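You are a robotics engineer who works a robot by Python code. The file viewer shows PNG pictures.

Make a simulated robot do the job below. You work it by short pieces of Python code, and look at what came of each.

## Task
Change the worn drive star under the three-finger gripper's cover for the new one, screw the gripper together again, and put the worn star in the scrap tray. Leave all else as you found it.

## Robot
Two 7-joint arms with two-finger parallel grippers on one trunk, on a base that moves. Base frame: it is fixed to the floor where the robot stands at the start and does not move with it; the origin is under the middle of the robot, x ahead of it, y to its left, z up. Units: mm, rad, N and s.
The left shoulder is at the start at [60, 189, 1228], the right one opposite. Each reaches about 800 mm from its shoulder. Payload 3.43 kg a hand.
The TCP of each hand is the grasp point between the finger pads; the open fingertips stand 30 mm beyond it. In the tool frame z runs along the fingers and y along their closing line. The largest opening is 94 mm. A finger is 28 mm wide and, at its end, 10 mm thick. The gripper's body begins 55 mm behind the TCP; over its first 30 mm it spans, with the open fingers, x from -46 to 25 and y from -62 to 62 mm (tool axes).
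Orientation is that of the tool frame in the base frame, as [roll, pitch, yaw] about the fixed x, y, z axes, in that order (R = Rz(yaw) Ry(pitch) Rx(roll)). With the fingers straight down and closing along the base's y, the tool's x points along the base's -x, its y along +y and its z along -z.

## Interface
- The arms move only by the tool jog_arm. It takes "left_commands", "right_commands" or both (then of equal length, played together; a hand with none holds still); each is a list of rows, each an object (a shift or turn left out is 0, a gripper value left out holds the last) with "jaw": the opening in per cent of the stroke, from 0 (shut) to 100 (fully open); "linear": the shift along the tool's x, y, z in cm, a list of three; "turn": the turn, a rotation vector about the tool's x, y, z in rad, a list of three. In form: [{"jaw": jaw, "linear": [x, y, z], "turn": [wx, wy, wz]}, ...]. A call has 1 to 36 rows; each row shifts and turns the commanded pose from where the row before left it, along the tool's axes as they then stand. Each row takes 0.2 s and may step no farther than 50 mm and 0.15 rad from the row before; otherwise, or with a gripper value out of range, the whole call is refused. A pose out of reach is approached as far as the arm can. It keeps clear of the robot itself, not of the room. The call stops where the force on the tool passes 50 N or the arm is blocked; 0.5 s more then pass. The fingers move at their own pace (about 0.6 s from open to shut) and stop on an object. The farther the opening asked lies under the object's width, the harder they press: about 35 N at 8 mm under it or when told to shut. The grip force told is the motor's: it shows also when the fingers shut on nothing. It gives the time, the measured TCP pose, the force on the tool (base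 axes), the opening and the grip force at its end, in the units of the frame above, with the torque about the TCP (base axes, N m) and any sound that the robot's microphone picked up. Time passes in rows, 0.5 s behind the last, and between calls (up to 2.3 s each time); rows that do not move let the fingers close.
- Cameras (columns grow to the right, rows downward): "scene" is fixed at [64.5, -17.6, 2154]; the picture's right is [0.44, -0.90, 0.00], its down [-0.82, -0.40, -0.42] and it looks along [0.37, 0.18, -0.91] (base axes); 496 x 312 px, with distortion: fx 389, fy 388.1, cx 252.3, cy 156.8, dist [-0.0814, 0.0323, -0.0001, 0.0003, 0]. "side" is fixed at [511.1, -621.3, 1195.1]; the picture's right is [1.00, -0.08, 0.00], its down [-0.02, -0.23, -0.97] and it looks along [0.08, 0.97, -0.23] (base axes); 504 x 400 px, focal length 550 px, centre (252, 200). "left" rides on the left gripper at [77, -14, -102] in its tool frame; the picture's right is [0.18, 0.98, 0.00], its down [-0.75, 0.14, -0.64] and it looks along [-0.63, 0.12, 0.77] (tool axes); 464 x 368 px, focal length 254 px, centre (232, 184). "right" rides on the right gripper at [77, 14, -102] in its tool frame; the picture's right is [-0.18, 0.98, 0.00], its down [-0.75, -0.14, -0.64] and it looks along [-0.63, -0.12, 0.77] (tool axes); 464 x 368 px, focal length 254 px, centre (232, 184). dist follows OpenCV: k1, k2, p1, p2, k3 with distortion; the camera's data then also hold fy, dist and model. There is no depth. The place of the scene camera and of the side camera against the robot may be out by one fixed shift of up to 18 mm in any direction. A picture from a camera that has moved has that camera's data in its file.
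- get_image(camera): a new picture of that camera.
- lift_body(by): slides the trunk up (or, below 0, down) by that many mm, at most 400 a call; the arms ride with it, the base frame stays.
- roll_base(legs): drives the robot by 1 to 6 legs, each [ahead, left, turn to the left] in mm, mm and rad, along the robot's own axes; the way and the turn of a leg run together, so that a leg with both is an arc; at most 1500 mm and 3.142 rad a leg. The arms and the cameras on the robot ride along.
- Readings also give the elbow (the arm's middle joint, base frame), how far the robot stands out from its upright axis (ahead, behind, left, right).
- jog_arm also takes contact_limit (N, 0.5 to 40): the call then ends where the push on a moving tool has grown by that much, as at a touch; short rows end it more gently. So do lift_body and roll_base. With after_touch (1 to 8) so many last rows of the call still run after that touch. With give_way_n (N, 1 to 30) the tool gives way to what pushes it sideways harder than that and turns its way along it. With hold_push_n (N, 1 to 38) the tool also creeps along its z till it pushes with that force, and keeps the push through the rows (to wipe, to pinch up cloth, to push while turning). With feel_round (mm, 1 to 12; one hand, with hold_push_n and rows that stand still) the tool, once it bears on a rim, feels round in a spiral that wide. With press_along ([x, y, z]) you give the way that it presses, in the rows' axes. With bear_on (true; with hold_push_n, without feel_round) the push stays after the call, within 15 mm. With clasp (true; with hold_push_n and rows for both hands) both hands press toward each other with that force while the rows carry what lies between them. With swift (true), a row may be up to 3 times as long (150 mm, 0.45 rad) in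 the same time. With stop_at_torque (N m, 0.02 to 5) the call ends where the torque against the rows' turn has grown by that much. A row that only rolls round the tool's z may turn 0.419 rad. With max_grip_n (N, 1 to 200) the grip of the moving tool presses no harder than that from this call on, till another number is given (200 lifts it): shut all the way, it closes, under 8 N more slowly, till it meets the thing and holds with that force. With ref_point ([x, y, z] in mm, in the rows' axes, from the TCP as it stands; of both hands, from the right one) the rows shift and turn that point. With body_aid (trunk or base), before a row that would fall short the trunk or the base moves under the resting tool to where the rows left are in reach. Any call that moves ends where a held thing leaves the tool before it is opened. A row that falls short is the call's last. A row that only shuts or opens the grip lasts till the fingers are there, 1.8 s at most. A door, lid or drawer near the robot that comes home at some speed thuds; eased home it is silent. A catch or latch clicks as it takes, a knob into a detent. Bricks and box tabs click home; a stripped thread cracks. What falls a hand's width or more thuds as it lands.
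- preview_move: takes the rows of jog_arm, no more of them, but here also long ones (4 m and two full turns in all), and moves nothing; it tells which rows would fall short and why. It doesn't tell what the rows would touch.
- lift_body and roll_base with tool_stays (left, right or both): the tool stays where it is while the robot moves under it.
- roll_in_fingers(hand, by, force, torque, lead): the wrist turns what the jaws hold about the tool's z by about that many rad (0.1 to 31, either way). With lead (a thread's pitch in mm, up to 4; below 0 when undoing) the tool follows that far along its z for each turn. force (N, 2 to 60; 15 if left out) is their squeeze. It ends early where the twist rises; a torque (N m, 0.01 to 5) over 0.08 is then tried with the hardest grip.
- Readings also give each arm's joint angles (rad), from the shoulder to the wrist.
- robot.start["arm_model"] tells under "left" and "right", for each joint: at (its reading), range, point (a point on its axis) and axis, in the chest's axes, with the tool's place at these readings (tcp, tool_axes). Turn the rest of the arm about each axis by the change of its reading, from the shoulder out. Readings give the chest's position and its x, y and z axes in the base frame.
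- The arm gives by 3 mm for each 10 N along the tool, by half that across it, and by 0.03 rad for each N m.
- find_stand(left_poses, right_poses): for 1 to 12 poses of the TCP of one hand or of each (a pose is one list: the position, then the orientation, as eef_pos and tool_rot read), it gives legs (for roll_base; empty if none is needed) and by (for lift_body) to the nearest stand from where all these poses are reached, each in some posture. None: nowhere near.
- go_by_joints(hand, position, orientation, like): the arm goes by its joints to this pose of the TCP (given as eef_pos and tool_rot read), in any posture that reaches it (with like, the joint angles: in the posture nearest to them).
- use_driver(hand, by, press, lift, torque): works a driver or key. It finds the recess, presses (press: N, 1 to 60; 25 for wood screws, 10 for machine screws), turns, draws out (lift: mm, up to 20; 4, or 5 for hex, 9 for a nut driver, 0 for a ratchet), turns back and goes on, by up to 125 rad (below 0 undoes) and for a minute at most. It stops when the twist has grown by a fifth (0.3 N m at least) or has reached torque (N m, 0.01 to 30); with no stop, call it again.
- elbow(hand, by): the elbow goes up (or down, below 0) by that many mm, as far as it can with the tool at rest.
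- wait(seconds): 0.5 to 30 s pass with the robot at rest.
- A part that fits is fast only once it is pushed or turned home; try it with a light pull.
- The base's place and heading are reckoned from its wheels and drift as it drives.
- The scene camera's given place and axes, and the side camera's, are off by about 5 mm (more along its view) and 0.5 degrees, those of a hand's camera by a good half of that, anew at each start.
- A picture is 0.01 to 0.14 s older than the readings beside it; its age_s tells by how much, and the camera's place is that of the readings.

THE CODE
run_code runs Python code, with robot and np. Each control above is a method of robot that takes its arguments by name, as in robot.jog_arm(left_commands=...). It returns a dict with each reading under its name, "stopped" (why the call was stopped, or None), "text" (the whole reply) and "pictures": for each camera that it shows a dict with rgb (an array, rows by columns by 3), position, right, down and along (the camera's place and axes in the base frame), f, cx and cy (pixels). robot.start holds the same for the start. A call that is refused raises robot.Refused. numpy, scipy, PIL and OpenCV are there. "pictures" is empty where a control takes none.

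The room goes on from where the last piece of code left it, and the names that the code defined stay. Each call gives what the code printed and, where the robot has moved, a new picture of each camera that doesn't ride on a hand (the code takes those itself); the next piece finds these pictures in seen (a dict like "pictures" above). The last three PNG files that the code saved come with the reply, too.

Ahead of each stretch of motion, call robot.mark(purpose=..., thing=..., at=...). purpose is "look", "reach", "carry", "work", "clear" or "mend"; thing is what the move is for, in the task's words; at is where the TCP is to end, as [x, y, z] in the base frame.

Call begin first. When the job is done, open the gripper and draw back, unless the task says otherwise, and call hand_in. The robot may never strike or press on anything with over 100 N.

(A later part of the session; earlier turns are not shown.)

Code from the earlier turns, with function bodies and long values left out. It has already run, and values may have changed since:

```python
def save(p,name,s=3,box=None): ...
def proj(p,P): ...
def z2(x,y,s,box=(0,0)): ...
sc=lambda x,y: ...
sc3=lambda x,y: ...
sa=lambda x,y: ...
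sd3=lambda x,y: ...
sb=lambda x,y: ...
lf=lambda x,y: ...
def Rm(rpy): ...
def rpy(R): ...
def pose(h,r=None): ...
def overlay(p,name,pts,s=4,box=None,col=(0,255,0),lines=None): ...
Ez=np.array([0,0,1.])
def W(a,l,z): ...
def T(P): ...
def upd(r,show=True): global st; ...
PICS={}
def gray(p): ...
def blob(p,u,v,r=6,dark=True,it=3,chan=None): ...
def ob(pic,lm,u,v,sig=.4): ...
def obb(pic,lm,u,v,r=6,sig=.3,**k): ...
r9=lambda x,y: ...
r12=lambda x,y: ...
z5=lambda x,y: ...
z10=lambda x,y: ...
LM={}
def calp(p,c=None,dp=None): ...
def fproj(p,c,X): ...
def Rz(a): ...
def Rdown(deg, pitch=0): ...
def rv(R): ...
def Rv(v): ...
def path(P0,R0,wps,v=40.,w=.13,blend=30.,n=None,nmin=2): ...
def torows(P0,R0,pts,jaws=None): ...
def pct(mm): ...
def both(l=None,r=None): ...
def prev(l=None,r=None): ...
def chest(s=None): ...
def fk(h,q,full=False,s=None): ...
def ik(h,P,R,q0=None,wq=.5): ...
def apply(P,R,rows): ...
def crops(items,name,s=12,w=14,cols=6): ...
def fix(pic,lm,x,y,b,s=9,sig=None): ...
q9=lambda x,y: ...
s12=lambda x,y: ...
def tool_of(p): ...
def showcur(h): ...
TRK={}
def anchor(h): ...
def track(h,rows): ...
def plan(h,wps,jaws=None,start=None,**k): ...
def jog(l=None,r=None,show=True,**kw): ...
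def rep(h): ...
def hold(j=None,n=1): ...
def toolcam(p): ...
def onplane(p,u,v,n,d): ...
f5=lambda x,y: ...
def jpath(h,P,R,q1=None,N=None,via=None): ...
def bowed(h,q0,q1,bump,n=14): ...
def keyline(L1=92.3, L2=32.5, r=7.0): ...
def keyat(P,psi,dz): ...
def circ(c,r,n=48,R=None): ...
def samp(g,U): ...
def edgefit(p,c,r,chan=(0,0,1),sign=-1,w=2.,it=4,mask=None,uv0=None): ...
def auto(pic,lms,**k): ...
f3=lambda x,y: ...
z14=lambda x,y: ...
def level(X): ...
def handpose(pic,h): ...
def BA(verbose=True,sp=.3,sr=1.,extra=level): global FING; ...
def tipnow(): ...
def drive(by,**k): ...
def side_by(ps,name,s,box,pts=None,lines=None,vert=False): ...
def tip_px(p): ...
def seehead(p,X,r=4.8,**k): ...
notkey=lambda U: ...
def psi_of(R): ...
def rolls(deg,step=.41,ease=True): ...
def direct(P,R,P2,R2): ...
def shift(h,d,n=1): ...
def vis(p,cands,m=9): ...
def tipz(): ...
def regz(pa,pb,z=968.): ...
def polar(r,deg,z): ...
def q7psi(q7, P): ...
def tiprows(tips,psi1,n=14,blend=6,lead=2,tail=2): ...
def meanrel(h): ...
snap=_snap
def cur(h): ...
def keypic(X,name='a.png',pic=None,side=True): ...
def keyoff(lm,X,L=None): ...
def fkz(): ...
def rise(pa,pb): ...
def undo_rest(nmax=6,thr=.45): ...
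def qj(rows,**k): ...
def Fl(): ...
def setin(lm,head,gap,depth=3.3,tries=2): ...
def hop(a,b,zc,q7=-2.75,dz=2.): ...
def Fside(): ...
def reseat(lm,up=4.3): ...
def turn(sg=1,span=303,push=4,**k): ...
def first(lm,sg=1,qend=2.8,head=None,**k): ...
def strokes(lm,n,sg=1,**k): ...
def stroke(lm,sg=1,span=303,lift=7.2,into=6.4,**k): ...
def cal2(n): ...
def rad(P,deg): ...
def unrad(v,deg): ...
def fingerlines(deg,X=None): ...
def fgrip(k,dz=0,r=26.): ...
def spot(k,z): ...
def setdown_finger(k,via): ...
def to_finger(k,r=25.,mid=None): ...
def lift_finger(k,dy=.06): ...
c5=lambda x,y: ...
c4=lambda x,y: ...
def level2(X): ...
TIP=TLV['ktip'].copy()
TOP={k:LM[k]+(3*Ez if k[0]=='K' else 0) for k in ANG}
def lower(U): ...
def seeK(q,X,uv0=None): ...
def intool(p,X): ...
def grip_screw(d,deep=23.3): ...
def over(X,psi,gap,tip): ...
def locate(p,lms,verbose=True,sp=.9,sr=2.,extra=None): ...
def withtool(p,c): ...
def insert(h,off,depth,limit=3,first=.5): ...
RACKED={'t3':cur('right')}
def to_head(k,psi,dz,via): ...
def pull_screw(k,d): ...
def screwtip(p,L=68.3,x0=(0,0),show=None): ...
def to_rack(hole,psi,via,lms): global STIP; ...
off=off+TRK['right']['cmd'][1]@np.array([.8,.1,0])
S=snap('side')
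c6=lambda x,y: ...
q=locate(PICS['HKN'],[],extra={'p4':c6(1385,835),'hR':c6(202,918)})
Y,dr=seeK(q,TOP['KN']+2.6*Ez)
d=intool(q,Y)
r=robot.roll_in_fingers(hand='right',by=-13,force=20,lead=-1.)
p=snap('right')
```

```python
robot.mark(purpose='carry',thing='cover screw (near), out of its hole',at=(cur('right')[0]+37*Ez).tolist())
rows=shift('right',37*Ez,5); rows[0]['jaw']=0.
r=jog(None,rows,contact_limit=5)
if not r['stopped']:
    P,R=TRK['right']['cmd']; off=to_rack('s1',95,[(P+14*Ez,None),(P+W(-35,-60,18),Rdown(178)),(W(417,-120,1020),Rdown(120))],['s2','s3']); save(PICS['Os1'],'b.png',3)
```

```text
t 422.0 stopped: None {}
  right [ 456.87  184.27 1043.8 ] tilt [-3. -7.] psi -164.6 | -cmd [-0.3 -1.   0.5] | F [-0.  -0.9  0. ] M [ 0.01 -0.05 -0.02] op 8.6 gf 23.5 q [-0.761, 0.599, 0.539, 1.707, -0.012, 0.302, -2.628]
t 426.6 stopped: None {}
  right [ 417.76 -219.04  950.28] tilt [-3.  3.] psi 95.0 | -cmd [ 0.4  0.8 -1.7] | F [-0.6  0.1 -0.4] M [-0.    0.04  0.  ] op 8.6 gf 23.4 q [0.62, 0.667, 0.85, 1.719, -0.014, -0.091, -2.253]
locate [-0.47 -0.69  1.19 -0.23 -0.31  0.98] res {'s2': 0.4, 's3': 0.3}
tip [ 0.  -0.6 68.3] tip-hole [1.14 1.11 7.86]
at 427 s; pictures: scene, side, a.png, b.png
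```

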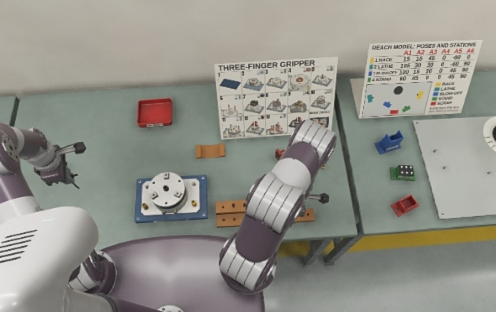

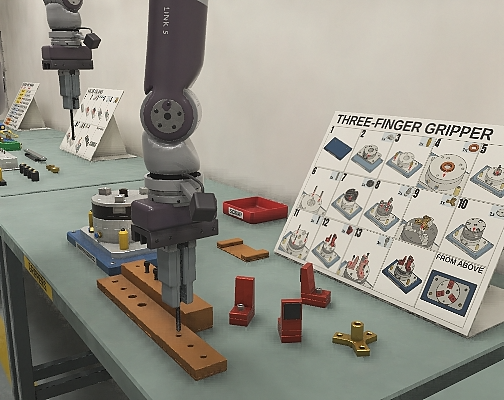

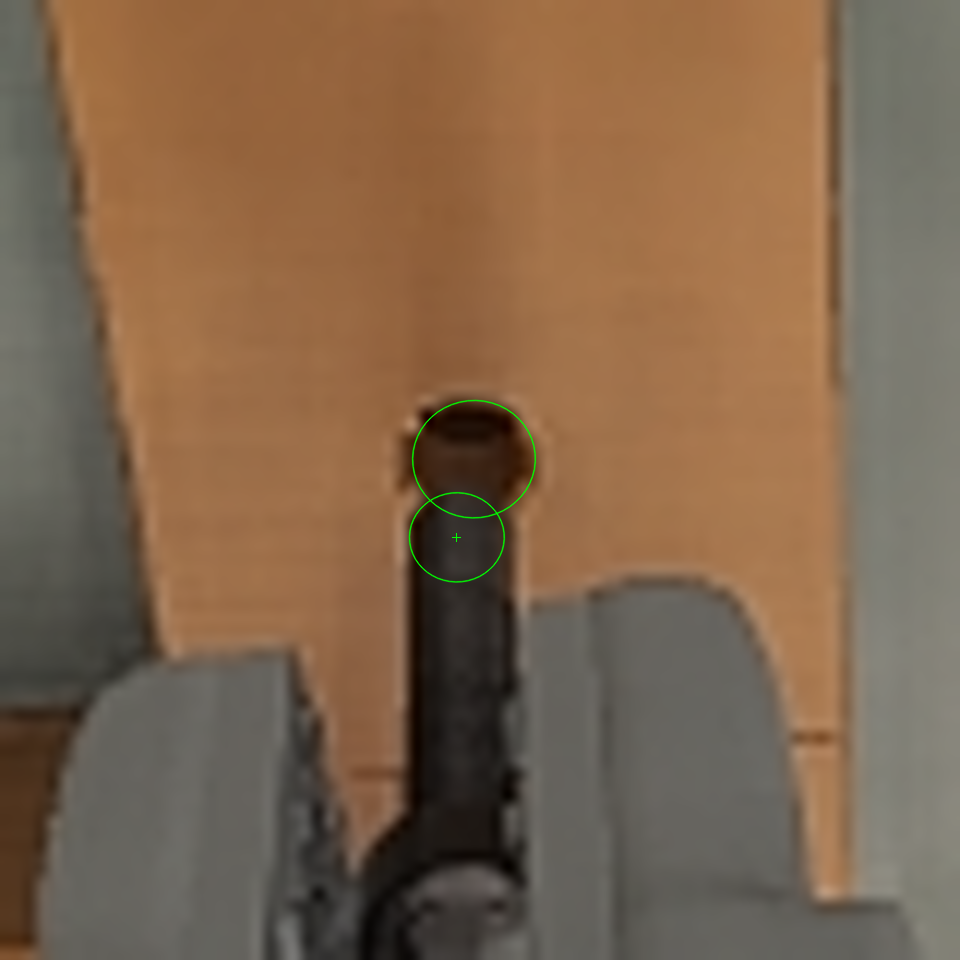

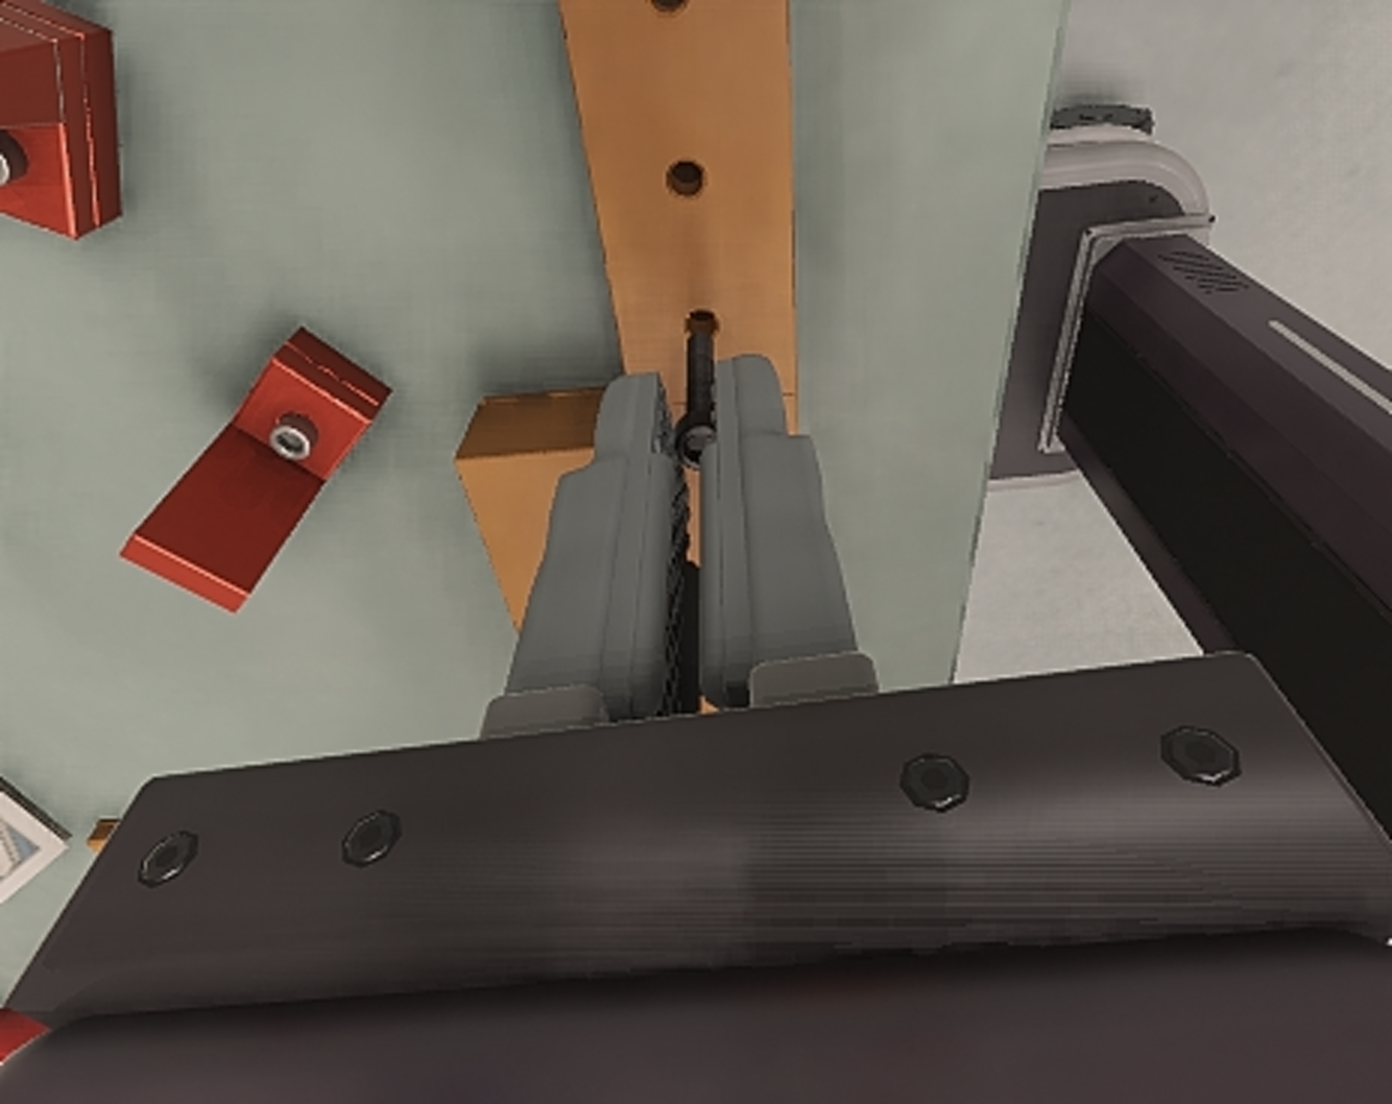

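```python
import inspect
p=snap('right','Os1b'); save(p,'a.png',2)
s=snap('scene','Cx'); save(s,'b.png',3)
s=snap('side','Sx'); save(s,'c.png',3)
rep('right'); rep('left')
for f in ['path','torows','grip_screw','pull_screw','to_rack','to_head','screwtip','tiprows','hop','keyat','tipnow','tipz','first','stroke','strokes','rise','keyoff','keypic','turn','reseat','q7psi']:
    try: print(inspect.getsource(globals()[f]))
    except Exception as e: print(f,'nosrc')
```

```text
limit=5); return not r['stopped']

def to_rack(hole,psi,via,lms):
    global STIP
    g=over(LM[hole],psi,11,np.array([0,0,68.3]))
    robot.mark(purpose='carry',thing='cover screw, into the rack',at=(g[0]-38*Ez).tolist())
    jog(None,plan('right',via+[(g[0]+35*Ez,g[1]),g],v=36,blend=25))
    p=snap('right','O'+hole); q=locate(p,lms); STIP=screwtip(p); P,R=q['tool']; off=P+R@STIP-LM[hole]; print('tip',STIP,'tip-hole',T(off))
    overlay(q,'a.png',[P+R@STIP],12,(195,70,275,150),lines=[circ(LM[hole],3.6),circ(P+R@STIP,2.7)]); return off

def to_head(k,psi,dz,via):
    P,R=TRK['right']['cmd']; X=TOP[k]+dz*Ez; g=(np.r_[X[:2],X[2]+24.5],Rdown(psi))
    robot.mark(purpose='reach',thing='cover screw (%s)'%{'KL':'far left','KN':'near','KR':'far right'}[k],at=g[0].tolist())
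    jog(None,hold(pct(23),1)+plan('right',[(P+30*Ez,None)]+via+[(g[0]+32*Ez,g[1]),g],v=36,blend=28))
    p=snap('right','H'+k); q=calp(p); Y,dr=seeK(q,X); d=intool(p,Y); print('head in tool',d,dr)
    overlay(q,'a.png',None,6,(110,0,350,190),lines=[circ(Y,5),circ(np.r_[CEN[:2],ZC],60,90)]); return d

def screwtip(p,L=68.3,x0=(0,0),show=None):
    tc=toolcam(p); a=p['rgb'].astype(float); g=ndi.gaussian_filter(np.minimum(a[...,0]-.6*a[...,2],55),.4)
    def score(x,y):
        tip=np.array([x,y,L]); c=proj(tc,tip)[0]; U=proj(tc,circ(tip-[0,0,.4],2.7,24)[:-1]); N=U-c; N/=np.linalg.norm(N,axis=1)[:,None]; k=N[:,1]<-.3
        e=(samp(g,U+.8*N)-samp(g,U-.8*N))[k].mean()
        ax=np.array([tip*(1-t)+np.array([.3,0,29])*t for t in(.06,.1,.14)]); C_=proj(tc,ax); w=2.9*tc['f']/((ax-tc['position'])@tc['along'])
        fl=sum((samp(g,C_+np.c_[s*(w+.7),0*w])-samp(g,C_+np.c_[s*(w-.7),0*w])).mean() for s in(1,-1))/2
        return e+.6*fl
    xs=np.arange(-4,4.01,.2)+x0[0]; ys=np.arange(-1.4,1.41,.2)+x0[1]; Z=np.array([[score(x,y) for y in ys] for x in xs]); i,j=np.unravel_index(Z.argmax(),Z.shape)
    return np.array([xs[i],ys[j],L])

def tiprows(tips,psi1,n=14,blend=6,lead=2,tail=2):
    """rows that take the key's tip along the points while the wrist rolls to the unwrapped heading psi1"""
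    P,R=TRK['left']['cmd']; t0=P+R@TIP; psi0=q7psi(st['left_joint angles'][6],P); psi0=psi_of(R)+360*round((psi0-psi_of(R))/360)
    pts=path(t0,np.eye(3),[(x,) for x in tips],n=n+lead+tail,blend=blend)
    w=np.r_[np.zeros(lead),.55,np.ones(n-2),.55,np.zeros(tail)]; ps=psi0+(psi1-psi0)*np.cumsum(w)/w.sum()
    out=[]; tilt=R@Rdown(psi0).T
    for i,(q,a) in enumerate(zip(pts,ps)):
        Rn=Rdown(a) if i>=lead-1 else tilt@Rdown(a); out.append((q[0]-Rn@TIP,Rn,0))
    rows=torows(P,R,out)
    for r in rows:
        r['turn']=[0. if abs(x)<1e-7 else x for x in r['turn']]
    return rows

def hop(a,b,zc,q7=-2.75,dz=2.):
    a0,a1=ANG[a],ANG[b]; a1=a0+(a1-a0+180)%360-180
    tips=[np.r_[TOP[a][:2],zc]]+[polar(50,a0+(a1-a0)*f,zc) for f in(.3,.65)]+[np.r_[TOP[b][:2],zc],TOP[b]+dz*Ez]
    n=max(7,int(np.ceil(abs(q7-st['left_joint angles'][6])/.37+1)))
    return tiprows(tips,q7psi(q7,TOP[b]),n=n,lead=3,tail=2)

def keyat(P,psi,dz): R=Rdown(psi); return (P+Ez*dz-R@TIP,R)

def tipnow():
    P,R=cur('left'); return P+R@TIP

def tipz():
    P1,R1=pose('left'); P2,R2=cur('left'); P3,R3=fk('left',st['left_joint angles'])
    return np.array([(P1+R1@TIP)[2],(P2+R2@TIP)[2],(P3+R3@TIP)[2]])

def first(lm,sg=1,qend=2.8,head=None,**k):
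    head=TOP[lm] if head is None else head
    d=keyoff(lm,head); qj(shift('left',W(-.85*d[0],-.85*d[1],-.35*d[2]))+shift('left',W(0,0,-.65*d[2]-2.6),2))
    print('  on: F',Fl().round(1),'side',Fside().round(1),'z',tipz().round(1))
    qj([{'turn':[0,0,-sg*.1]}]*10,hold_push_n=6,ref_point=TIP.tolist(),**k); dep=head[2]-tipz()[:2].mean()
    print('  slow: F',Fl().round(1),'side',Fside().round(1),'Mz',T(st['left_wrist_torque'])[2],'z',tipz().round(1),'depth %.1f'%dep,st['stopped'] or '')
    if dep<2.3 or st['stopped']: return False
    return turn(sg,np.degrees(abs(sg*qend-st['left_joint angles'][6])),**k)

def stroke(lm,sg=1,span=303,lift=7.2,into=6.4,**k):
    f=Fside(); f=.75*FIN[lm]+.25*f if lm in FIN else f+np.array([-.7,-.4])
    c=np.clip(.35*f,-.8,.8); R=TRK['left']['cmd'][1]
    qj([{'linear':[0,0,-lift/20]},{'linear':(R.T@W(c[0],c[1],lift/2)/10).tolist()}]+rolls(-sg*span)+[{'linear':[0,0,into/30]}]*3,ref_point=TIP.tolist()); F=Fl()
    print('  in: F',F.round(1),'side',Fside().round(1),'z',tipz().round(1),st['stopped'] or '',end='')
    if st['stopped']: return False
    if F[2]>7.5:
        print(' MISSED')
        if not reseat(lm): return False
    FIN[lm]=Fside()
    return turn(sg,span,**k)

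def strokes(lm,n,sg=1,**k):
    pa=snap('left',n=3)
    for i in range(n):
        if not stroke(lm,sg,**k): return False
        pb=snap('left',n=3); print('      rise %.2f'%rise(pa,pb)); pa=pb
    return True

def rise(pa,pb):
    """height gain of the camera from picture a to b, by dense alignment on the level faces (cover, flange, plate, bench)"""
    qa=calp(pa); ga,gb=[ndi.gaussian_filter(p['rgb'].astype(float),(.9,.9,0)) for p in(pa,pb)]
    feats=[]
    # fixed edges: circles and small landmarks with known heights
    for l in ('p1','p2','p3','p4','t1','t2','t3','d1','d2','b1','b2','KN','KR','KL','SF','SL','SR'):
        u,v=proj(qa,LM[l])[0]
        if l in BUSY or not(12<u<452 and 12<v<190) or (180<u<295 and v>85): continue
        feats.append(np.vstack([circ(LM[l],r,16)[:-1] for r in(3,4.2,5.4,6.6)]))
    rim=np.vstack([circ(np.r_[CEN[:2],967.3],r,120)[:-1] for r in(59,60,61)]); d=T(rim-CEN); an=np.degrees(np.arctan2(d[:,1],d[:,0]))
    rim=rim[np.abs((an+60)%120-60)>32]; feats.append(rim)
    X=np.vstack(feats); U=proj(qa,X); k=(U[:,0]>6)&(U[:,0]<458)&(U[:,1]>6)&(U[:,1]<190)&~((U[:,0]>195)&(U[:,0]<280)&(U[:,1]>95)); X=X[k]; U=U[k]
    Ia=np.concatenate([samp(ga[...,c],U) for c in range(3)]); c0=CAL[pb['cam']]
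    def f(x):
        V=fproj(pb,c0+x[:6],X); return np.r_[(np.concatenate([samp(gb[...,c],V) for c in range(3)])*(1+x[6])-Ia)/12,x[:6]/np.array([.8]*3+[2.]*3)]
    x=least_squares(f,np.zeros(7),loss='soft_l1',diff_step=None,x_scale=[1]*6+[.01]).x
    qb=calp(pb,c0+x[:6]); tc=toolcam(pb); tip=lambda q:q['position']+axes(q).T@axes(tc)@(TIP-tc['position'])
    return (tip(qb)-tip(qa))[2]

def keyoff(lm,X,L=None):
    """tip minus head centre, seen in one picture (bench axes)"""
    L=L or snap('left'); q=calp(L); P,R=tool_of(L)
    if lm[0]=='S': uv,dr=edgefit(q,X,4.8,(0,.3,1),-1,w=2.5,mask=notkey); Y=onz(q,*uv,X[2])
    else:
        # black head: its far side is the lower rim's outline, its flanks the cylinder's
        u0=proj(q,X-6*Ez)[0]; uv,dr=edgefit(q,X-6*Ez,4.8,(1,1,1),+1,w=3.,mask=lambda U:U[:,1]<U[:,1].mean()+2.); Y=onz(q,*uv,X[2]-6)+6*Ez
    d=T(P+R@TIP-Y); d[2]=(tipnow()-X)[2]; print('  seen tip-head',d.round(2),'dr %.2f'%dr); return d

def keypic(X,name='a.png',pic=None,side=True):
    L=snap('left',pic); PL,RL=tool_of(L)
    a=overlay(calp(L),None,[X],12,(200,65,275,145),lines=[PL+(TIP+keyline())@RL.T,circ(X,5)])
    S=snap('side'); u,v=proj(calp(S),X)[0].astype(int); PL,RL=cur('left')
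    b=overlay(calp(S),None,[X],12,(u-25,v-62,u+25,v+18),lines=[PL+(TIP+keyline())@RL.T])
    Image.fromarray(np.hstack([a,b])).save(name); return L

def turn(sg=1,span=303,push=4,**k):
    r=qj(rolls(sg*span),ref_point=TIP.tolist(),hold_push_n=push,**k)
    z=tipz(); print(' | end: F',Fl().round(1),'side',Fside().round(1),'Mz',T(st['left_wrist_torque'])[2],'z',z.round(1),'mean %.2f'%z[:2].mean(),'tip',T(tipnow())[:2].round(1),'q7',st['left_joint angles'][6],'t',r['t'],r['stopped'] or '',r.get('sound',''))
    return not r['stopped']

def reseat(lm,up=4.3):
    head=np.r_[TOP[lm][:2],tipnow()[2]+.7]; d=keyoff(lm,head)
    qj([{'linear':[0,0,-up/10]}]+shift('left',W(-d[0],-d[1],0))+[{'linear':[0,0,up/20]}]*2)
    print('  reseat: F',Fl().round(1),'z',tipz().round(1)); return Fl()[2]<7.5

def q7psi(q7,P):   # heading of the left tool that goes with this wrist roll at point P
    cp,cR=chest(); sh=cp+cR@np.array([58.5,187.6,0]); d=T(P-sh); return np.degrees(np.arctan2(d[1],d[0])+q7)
at 427 s; pictures: a.png, b.png, c.png
```

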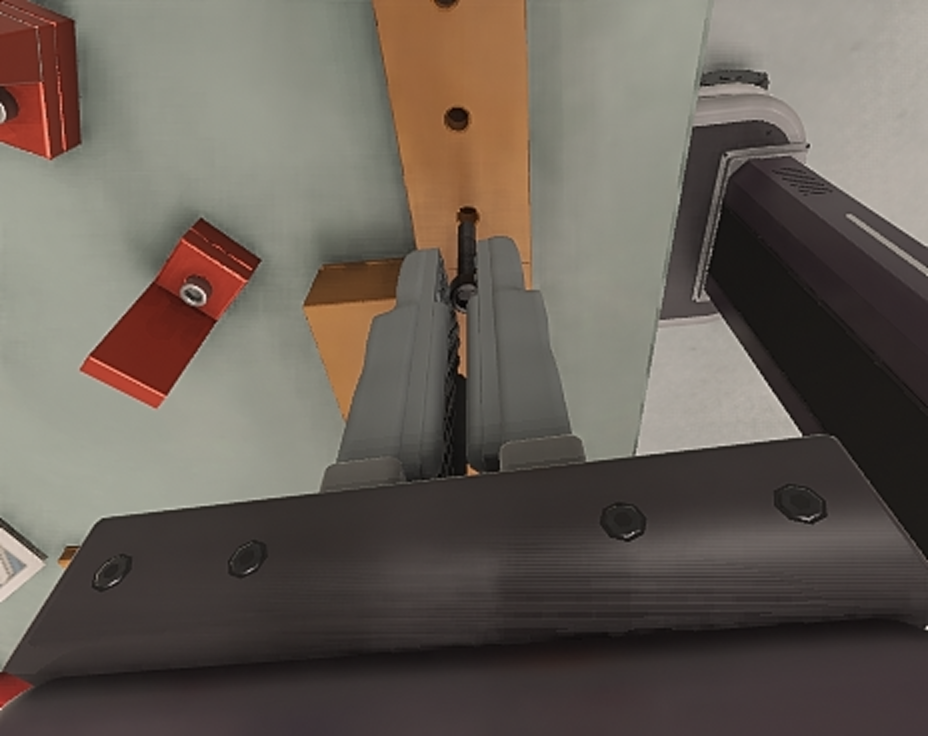

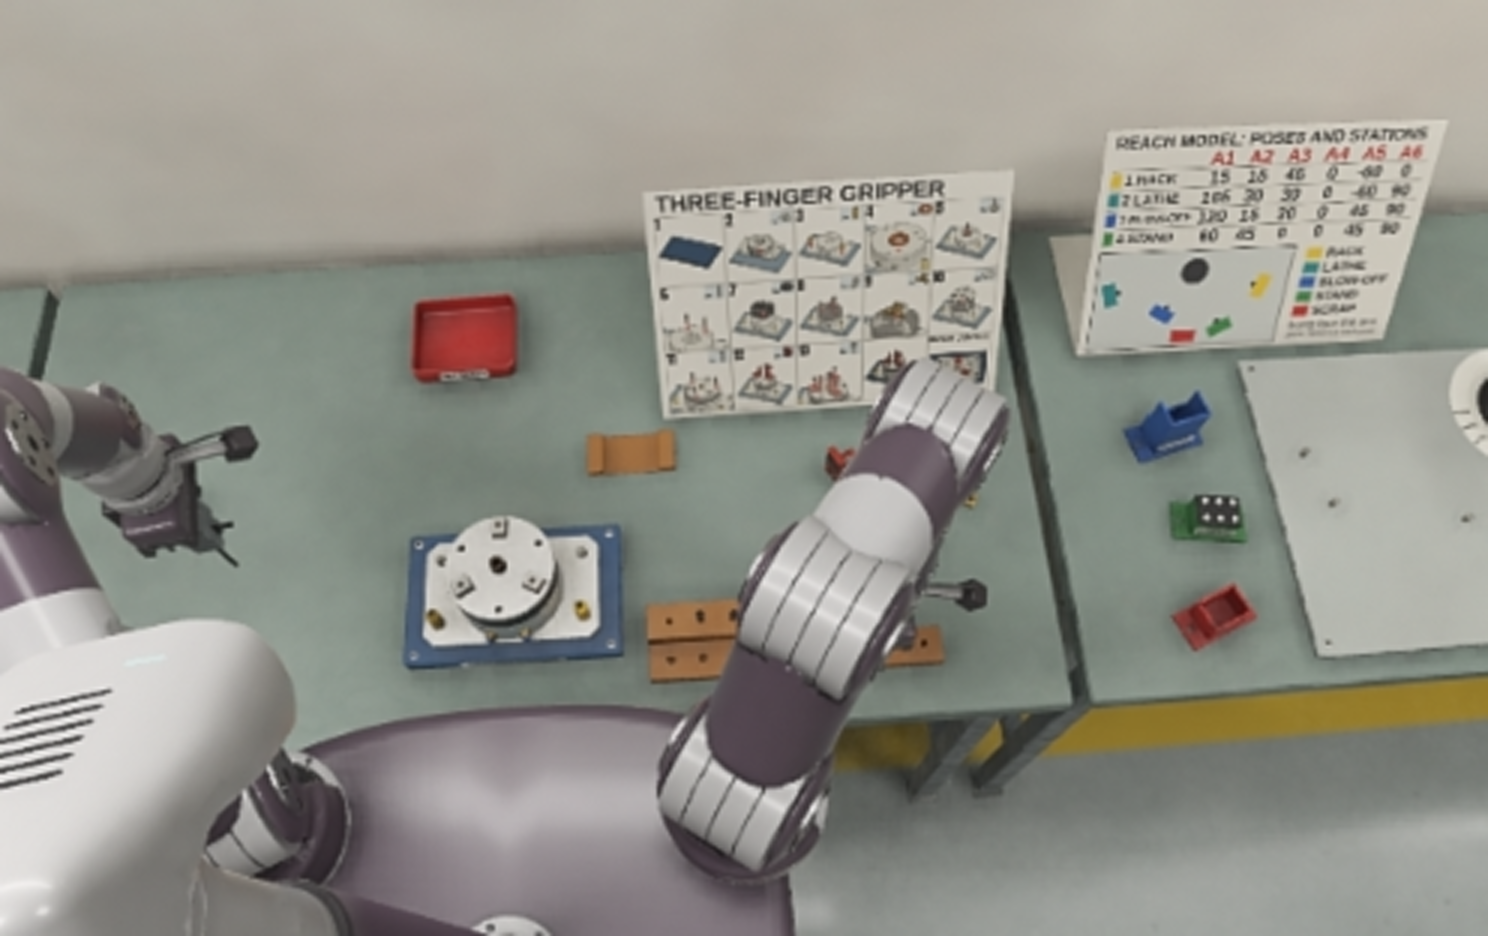

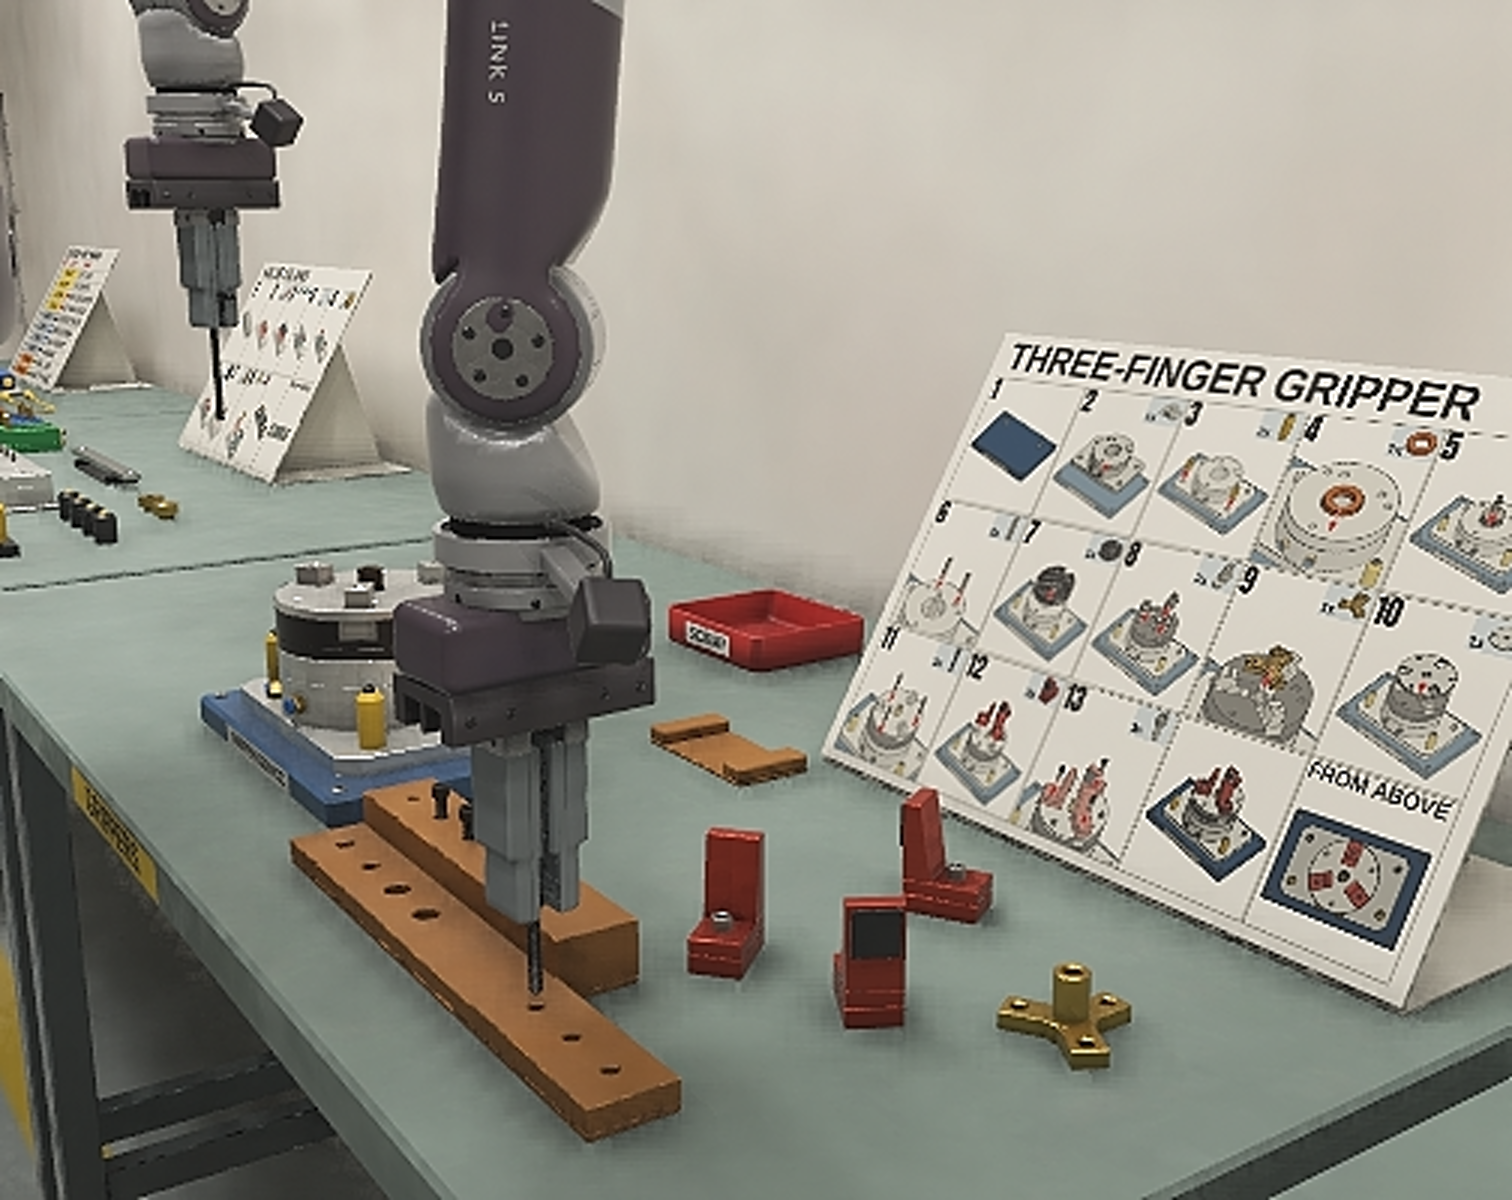

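```python
off2=off+TRK['right']['cmd'][1]@np.array([.6,.3,0]); print(T(off2))
robot.mark(purpose='carry',thing='cover screw, into the rack',at=(TRK['right']['cmd'][0]-18*Ez).tolist())
r=insert('right',off2,12)
p=snap('right'); save(p,'a.png',6,(170,50,300,190))
```

```text
[0.89 0.48 7.86]
t 428.5 stopped: stopped in row 5 (right hand): the force on the tool changed by as much as was asked; the commanded pose now lies on the row's line, as far along as the tool got {'stopped in row 5 (right hand)': "the force on the tool changed by as much as was asked; the commanded pose now lies on the row's line, as far along as the tool got"}
  right [ 415.71 -220.51  933.25] tilt [-1.  3.] psi 95.0 | -cmd [0. 0. 0.] | F [-0.3 -0.1  0.2] M [ 0.03 -0.03  0.  ] op 8.6 gf 23.8 q [0.628, 0.724, 0.859, 1.672, -0.016, -0.112, -2.258]
at 428 s; pictures: scene, side, a.png
```

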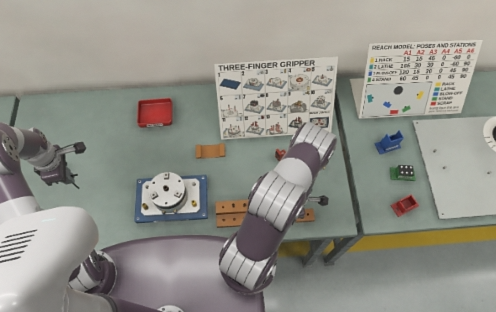

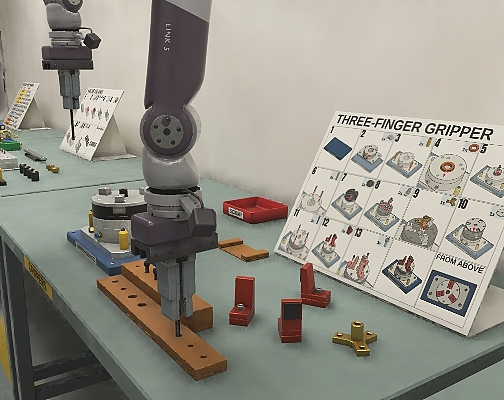

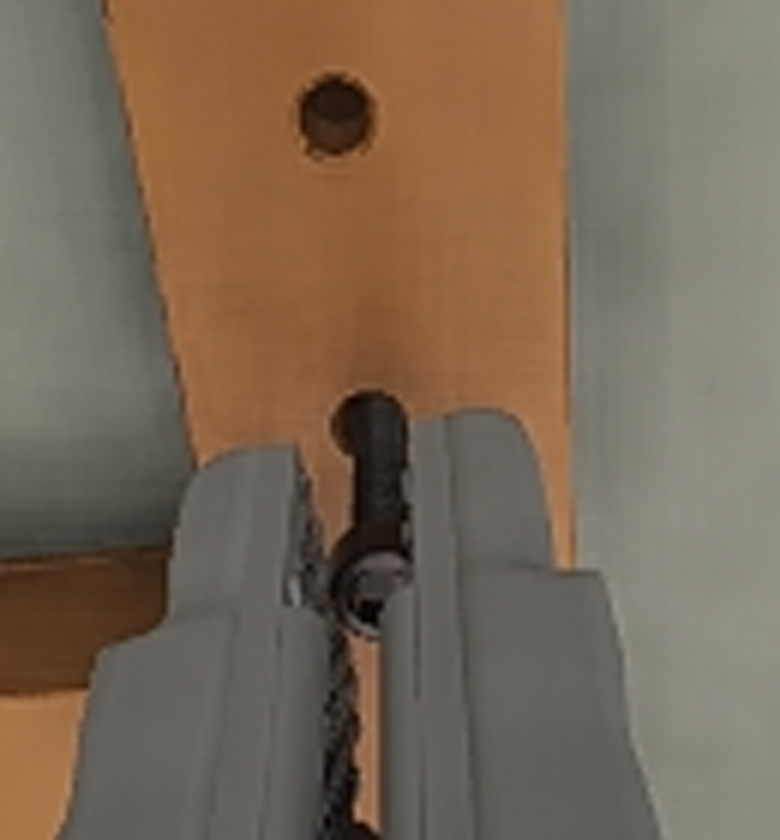

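```python
RACKED['s1']=cur('right') if isinstance(RACKED,dict) else None
print({k:(T(v[0]) if isinstance(v,tuple) else v) for k,v in RACKED.items()})
P,R=TRK['left']['cmd']; print(T(P),psi_of(R))
g=keyat(LM['t1'],-90,10)
wp=[(W(500,300,1140),Rdown(35)),(W(475,120,1115),Rdown(-35)),(g[0]+45*Ez,Rdown(-88)),g]
rowsL=plan('left',wp,v=40,blend=50)
Pr,Rr=TRK['right']['cmd']
rowsR=hold(pct(16),2)+plan('right',[(Pr+25*Ez,None),(W(470,-215,1030),Rdown(90))],jaws=[(.9,pct(50))],v=25,blend=15)
r=prev(rowsL,rowsR)
```

```text
{'t3': array([455.66, -67.36, 932.91]), 't2': array([457.13, -32.32, 932.76]), 's1': array([ 415.71, -220.51,  933.25])}
[ 492.29  440.6  1149.25] 99.81399397080203
28 9 every row is in reach
at 428 s; pictures: scene, side
```

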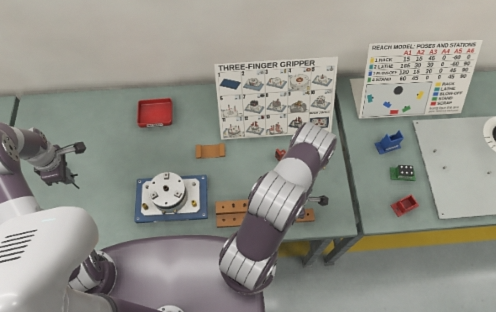

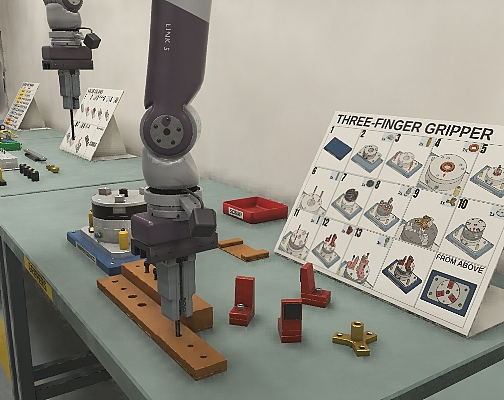

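```python
robot.mark(purpose='carry',thing='hex key, to stand it in the rack so both hands are free for the cover',at=(g[0]-36*Ez).tolist())
r=jog(rowsL,rowsR,max_grip_n=200)
L=snap('left','Lt1'); Rp=snap('right','Rt1'); S=snap('side','St1')
q=locate(L,['d1','d2','b1','b2'])
P,R=q['tool']; offk=P+R@TIP-LM['t1']; print('tip-hole',T(offk),' by readings',T(tipnow()-LM['t1']))
overlay(q,'a.png',[P+R@TIP],8,(150,30,320,170),lines=[circ(LM['t1'],3.6),P+(TIP+keyline())@R.T,circ(LM['d1'],3.6)])
u,v=proj(calp(S),LM['t1'])[0].astype(int)
overlay(calp(S),'b.png',[LM['t1']],7,(u-40,v-80,u+90,v+95),lines=[P+(TIP+keyline())@R.T])
save(Rp,'c.png',3)
```

```text
t 435.1 stopped: None {}
  left [ 456.22    7.11 1001.34] tilt [-2.  2.] psi -90.1 | -cmd [-0.5  0.5 -0.8] | F [-0.1  0.4  0.2] M [-0.   -0.02  0.  ] op 4.1 gf 34.6 q [-0.871, 0.757, 0.586, 1.433, 0.003, 0.365, -0.712]
  right [ 469.68 -214.75 1031.64] tilt [ 3. -5.] psi 90.2 | -cmd [-0.2  0.1  0.8] | F [ 0.6 -1.2 -0.1] M [ 0.    0.01 -0.03] op 49.7 gf 0.0 q [0.506, 0.461, 0.728, 1.796, -0.03, 0.148, -2.042]
locate [-0.19  1.5   0.73  1.36 -0.44  0.86] res {'d1': 0.1, 'd2': 0.1, 'b1': 0.2, 'b2': 0.0}
tip-hole [-0.95 -1.14  9.19]  by readings [-0.94  0.93  8.85]
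at 435 s; pictures: scene, side, a.png, b.png, c.png
```

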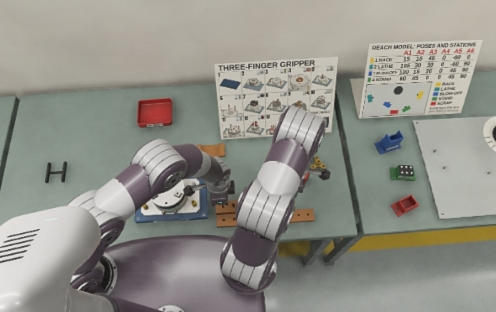

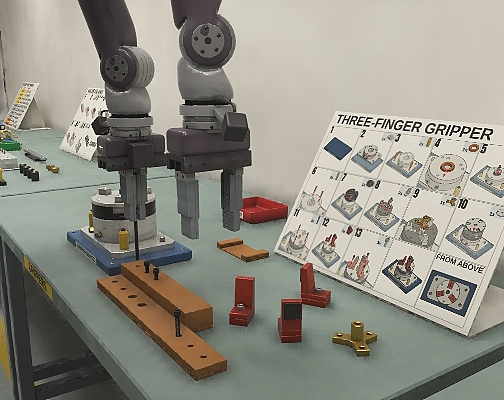

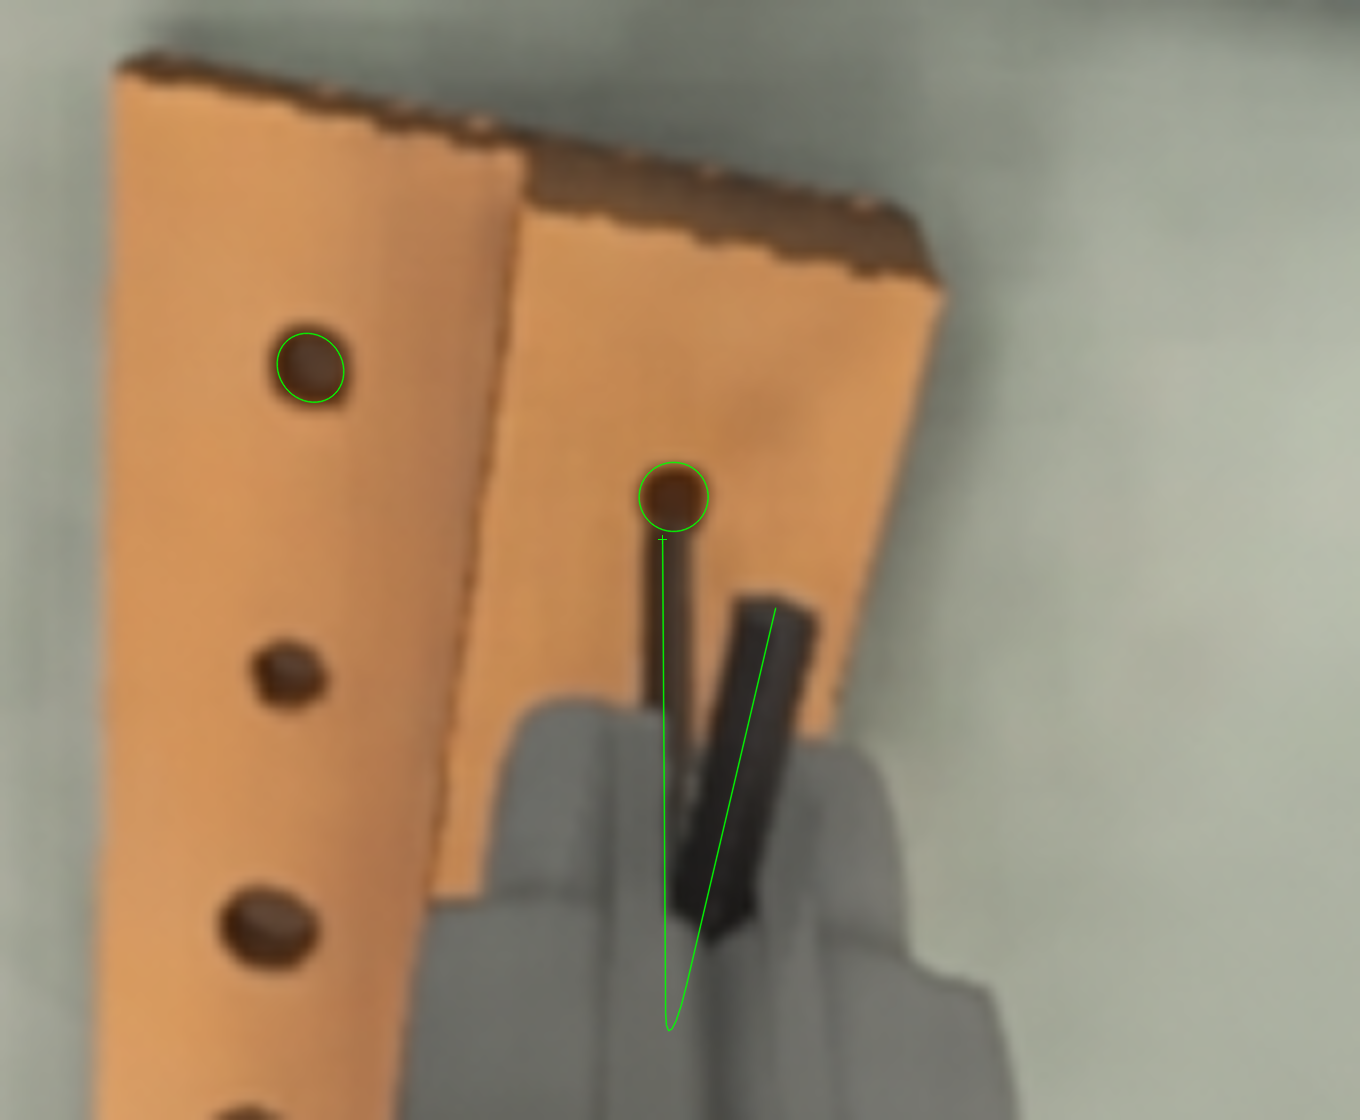

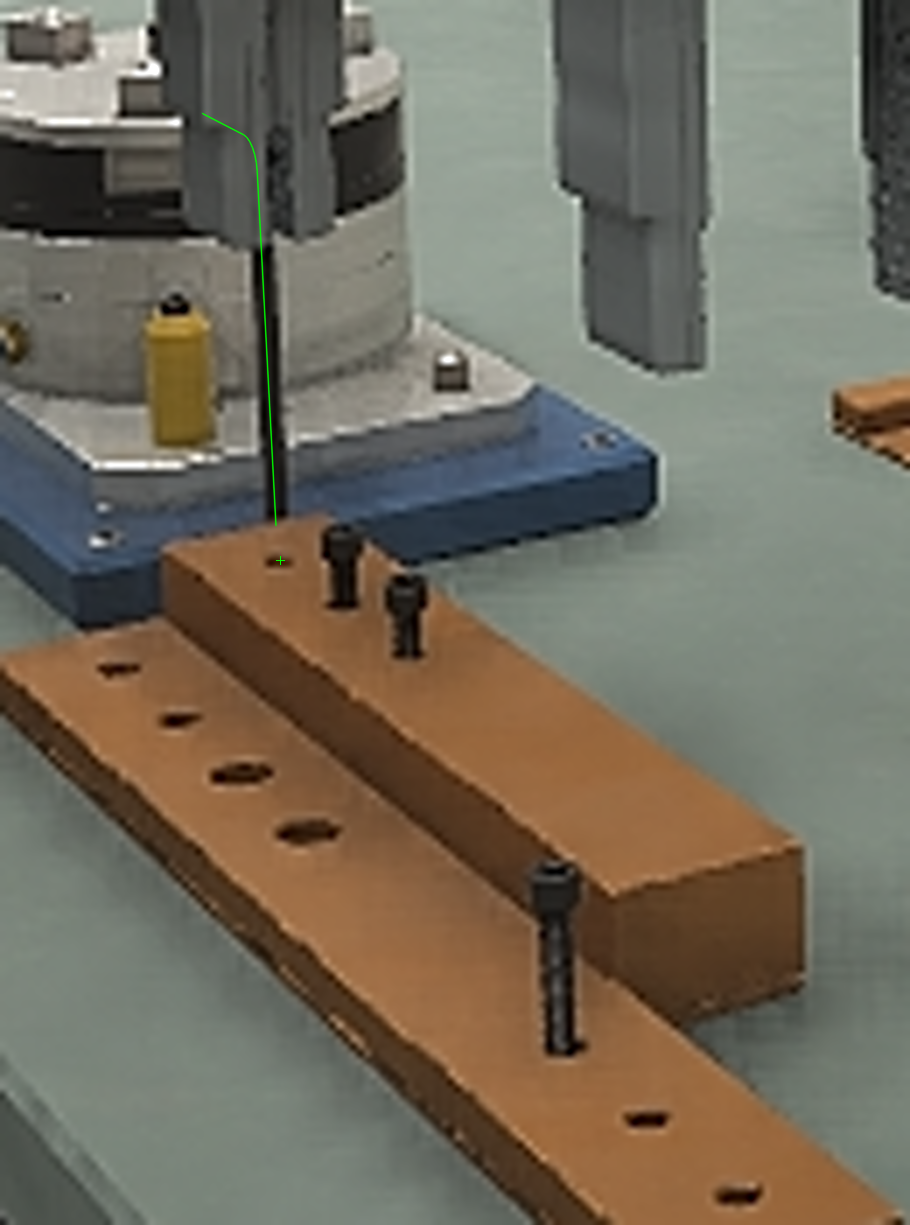

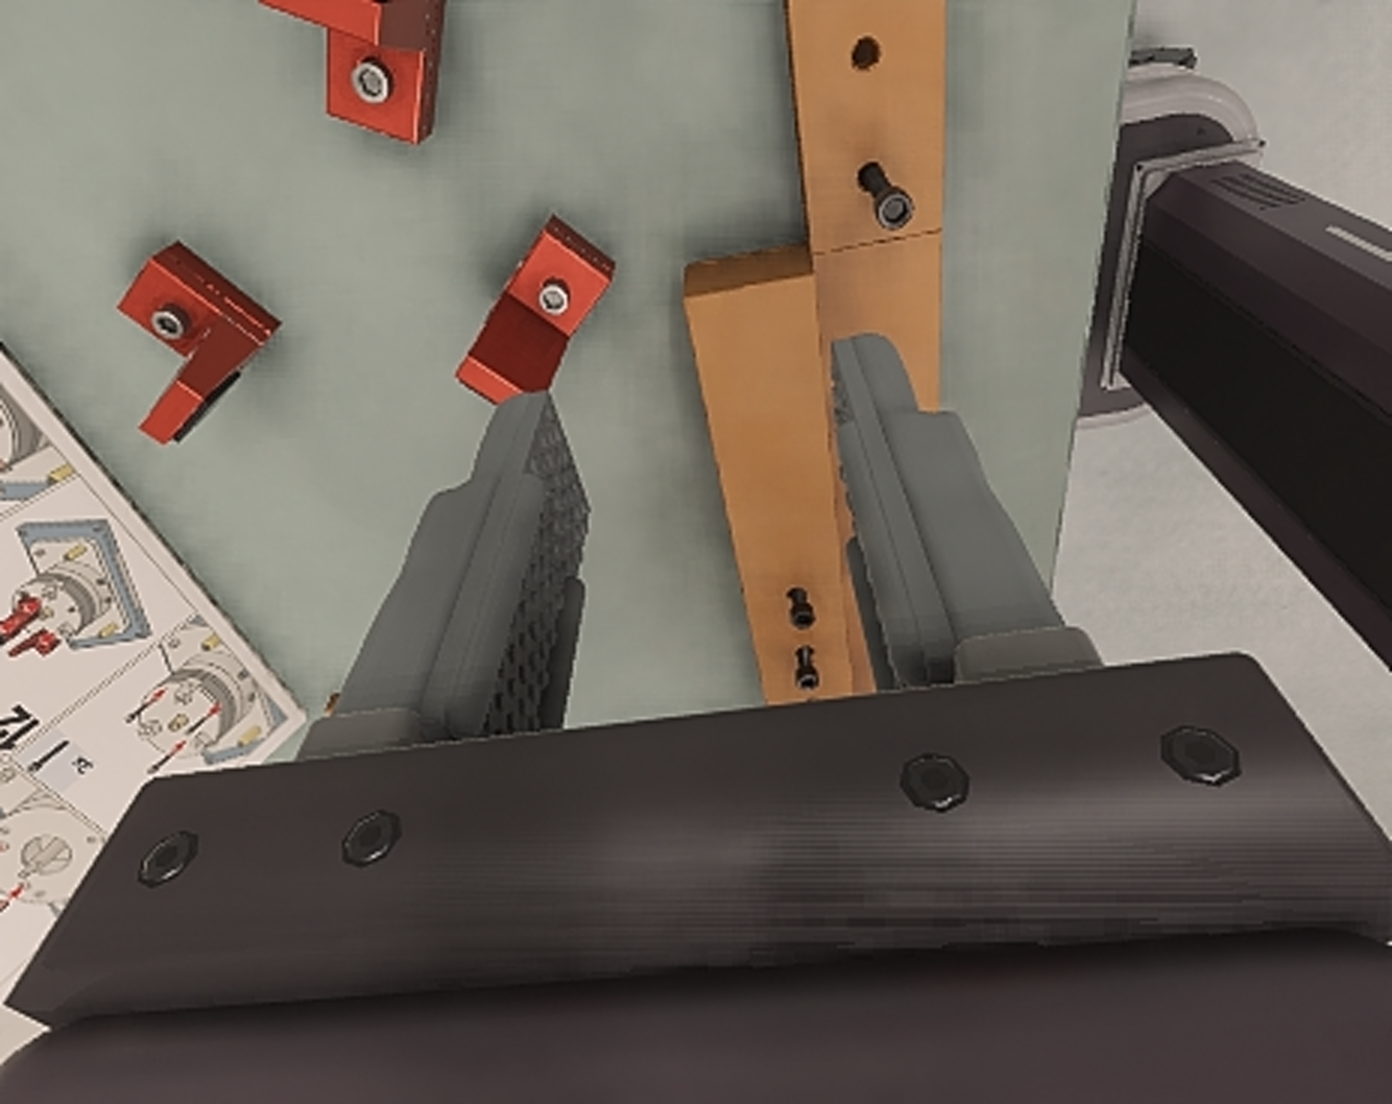

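```python
offk2=W(-.5,-.9,9.1)
r=insert('left',offk2,29,limit=3)
print(T(tipnow()-LM['t1']))
L=snap('left'); save(L,'a.png',8,(150,30,320,170))
```

```text
t 437.2 stopped: None {}
  left [456.99   7.52 964.43] tilt [-3.  0.] psi -90.0 | -cmd [-0.1 -0.   0.3] | F [ 0.9  0.2 -0.7] M [-0.03  0.01  0.  ] op 4.1 gf 34.1 q [-0.867, 0.866, 0.597, 1.36, 0.007, 0.319, -0.721]
[ -0.23   1.13 -28.06]
at 437 s; pictures: scene, side, a.png
```

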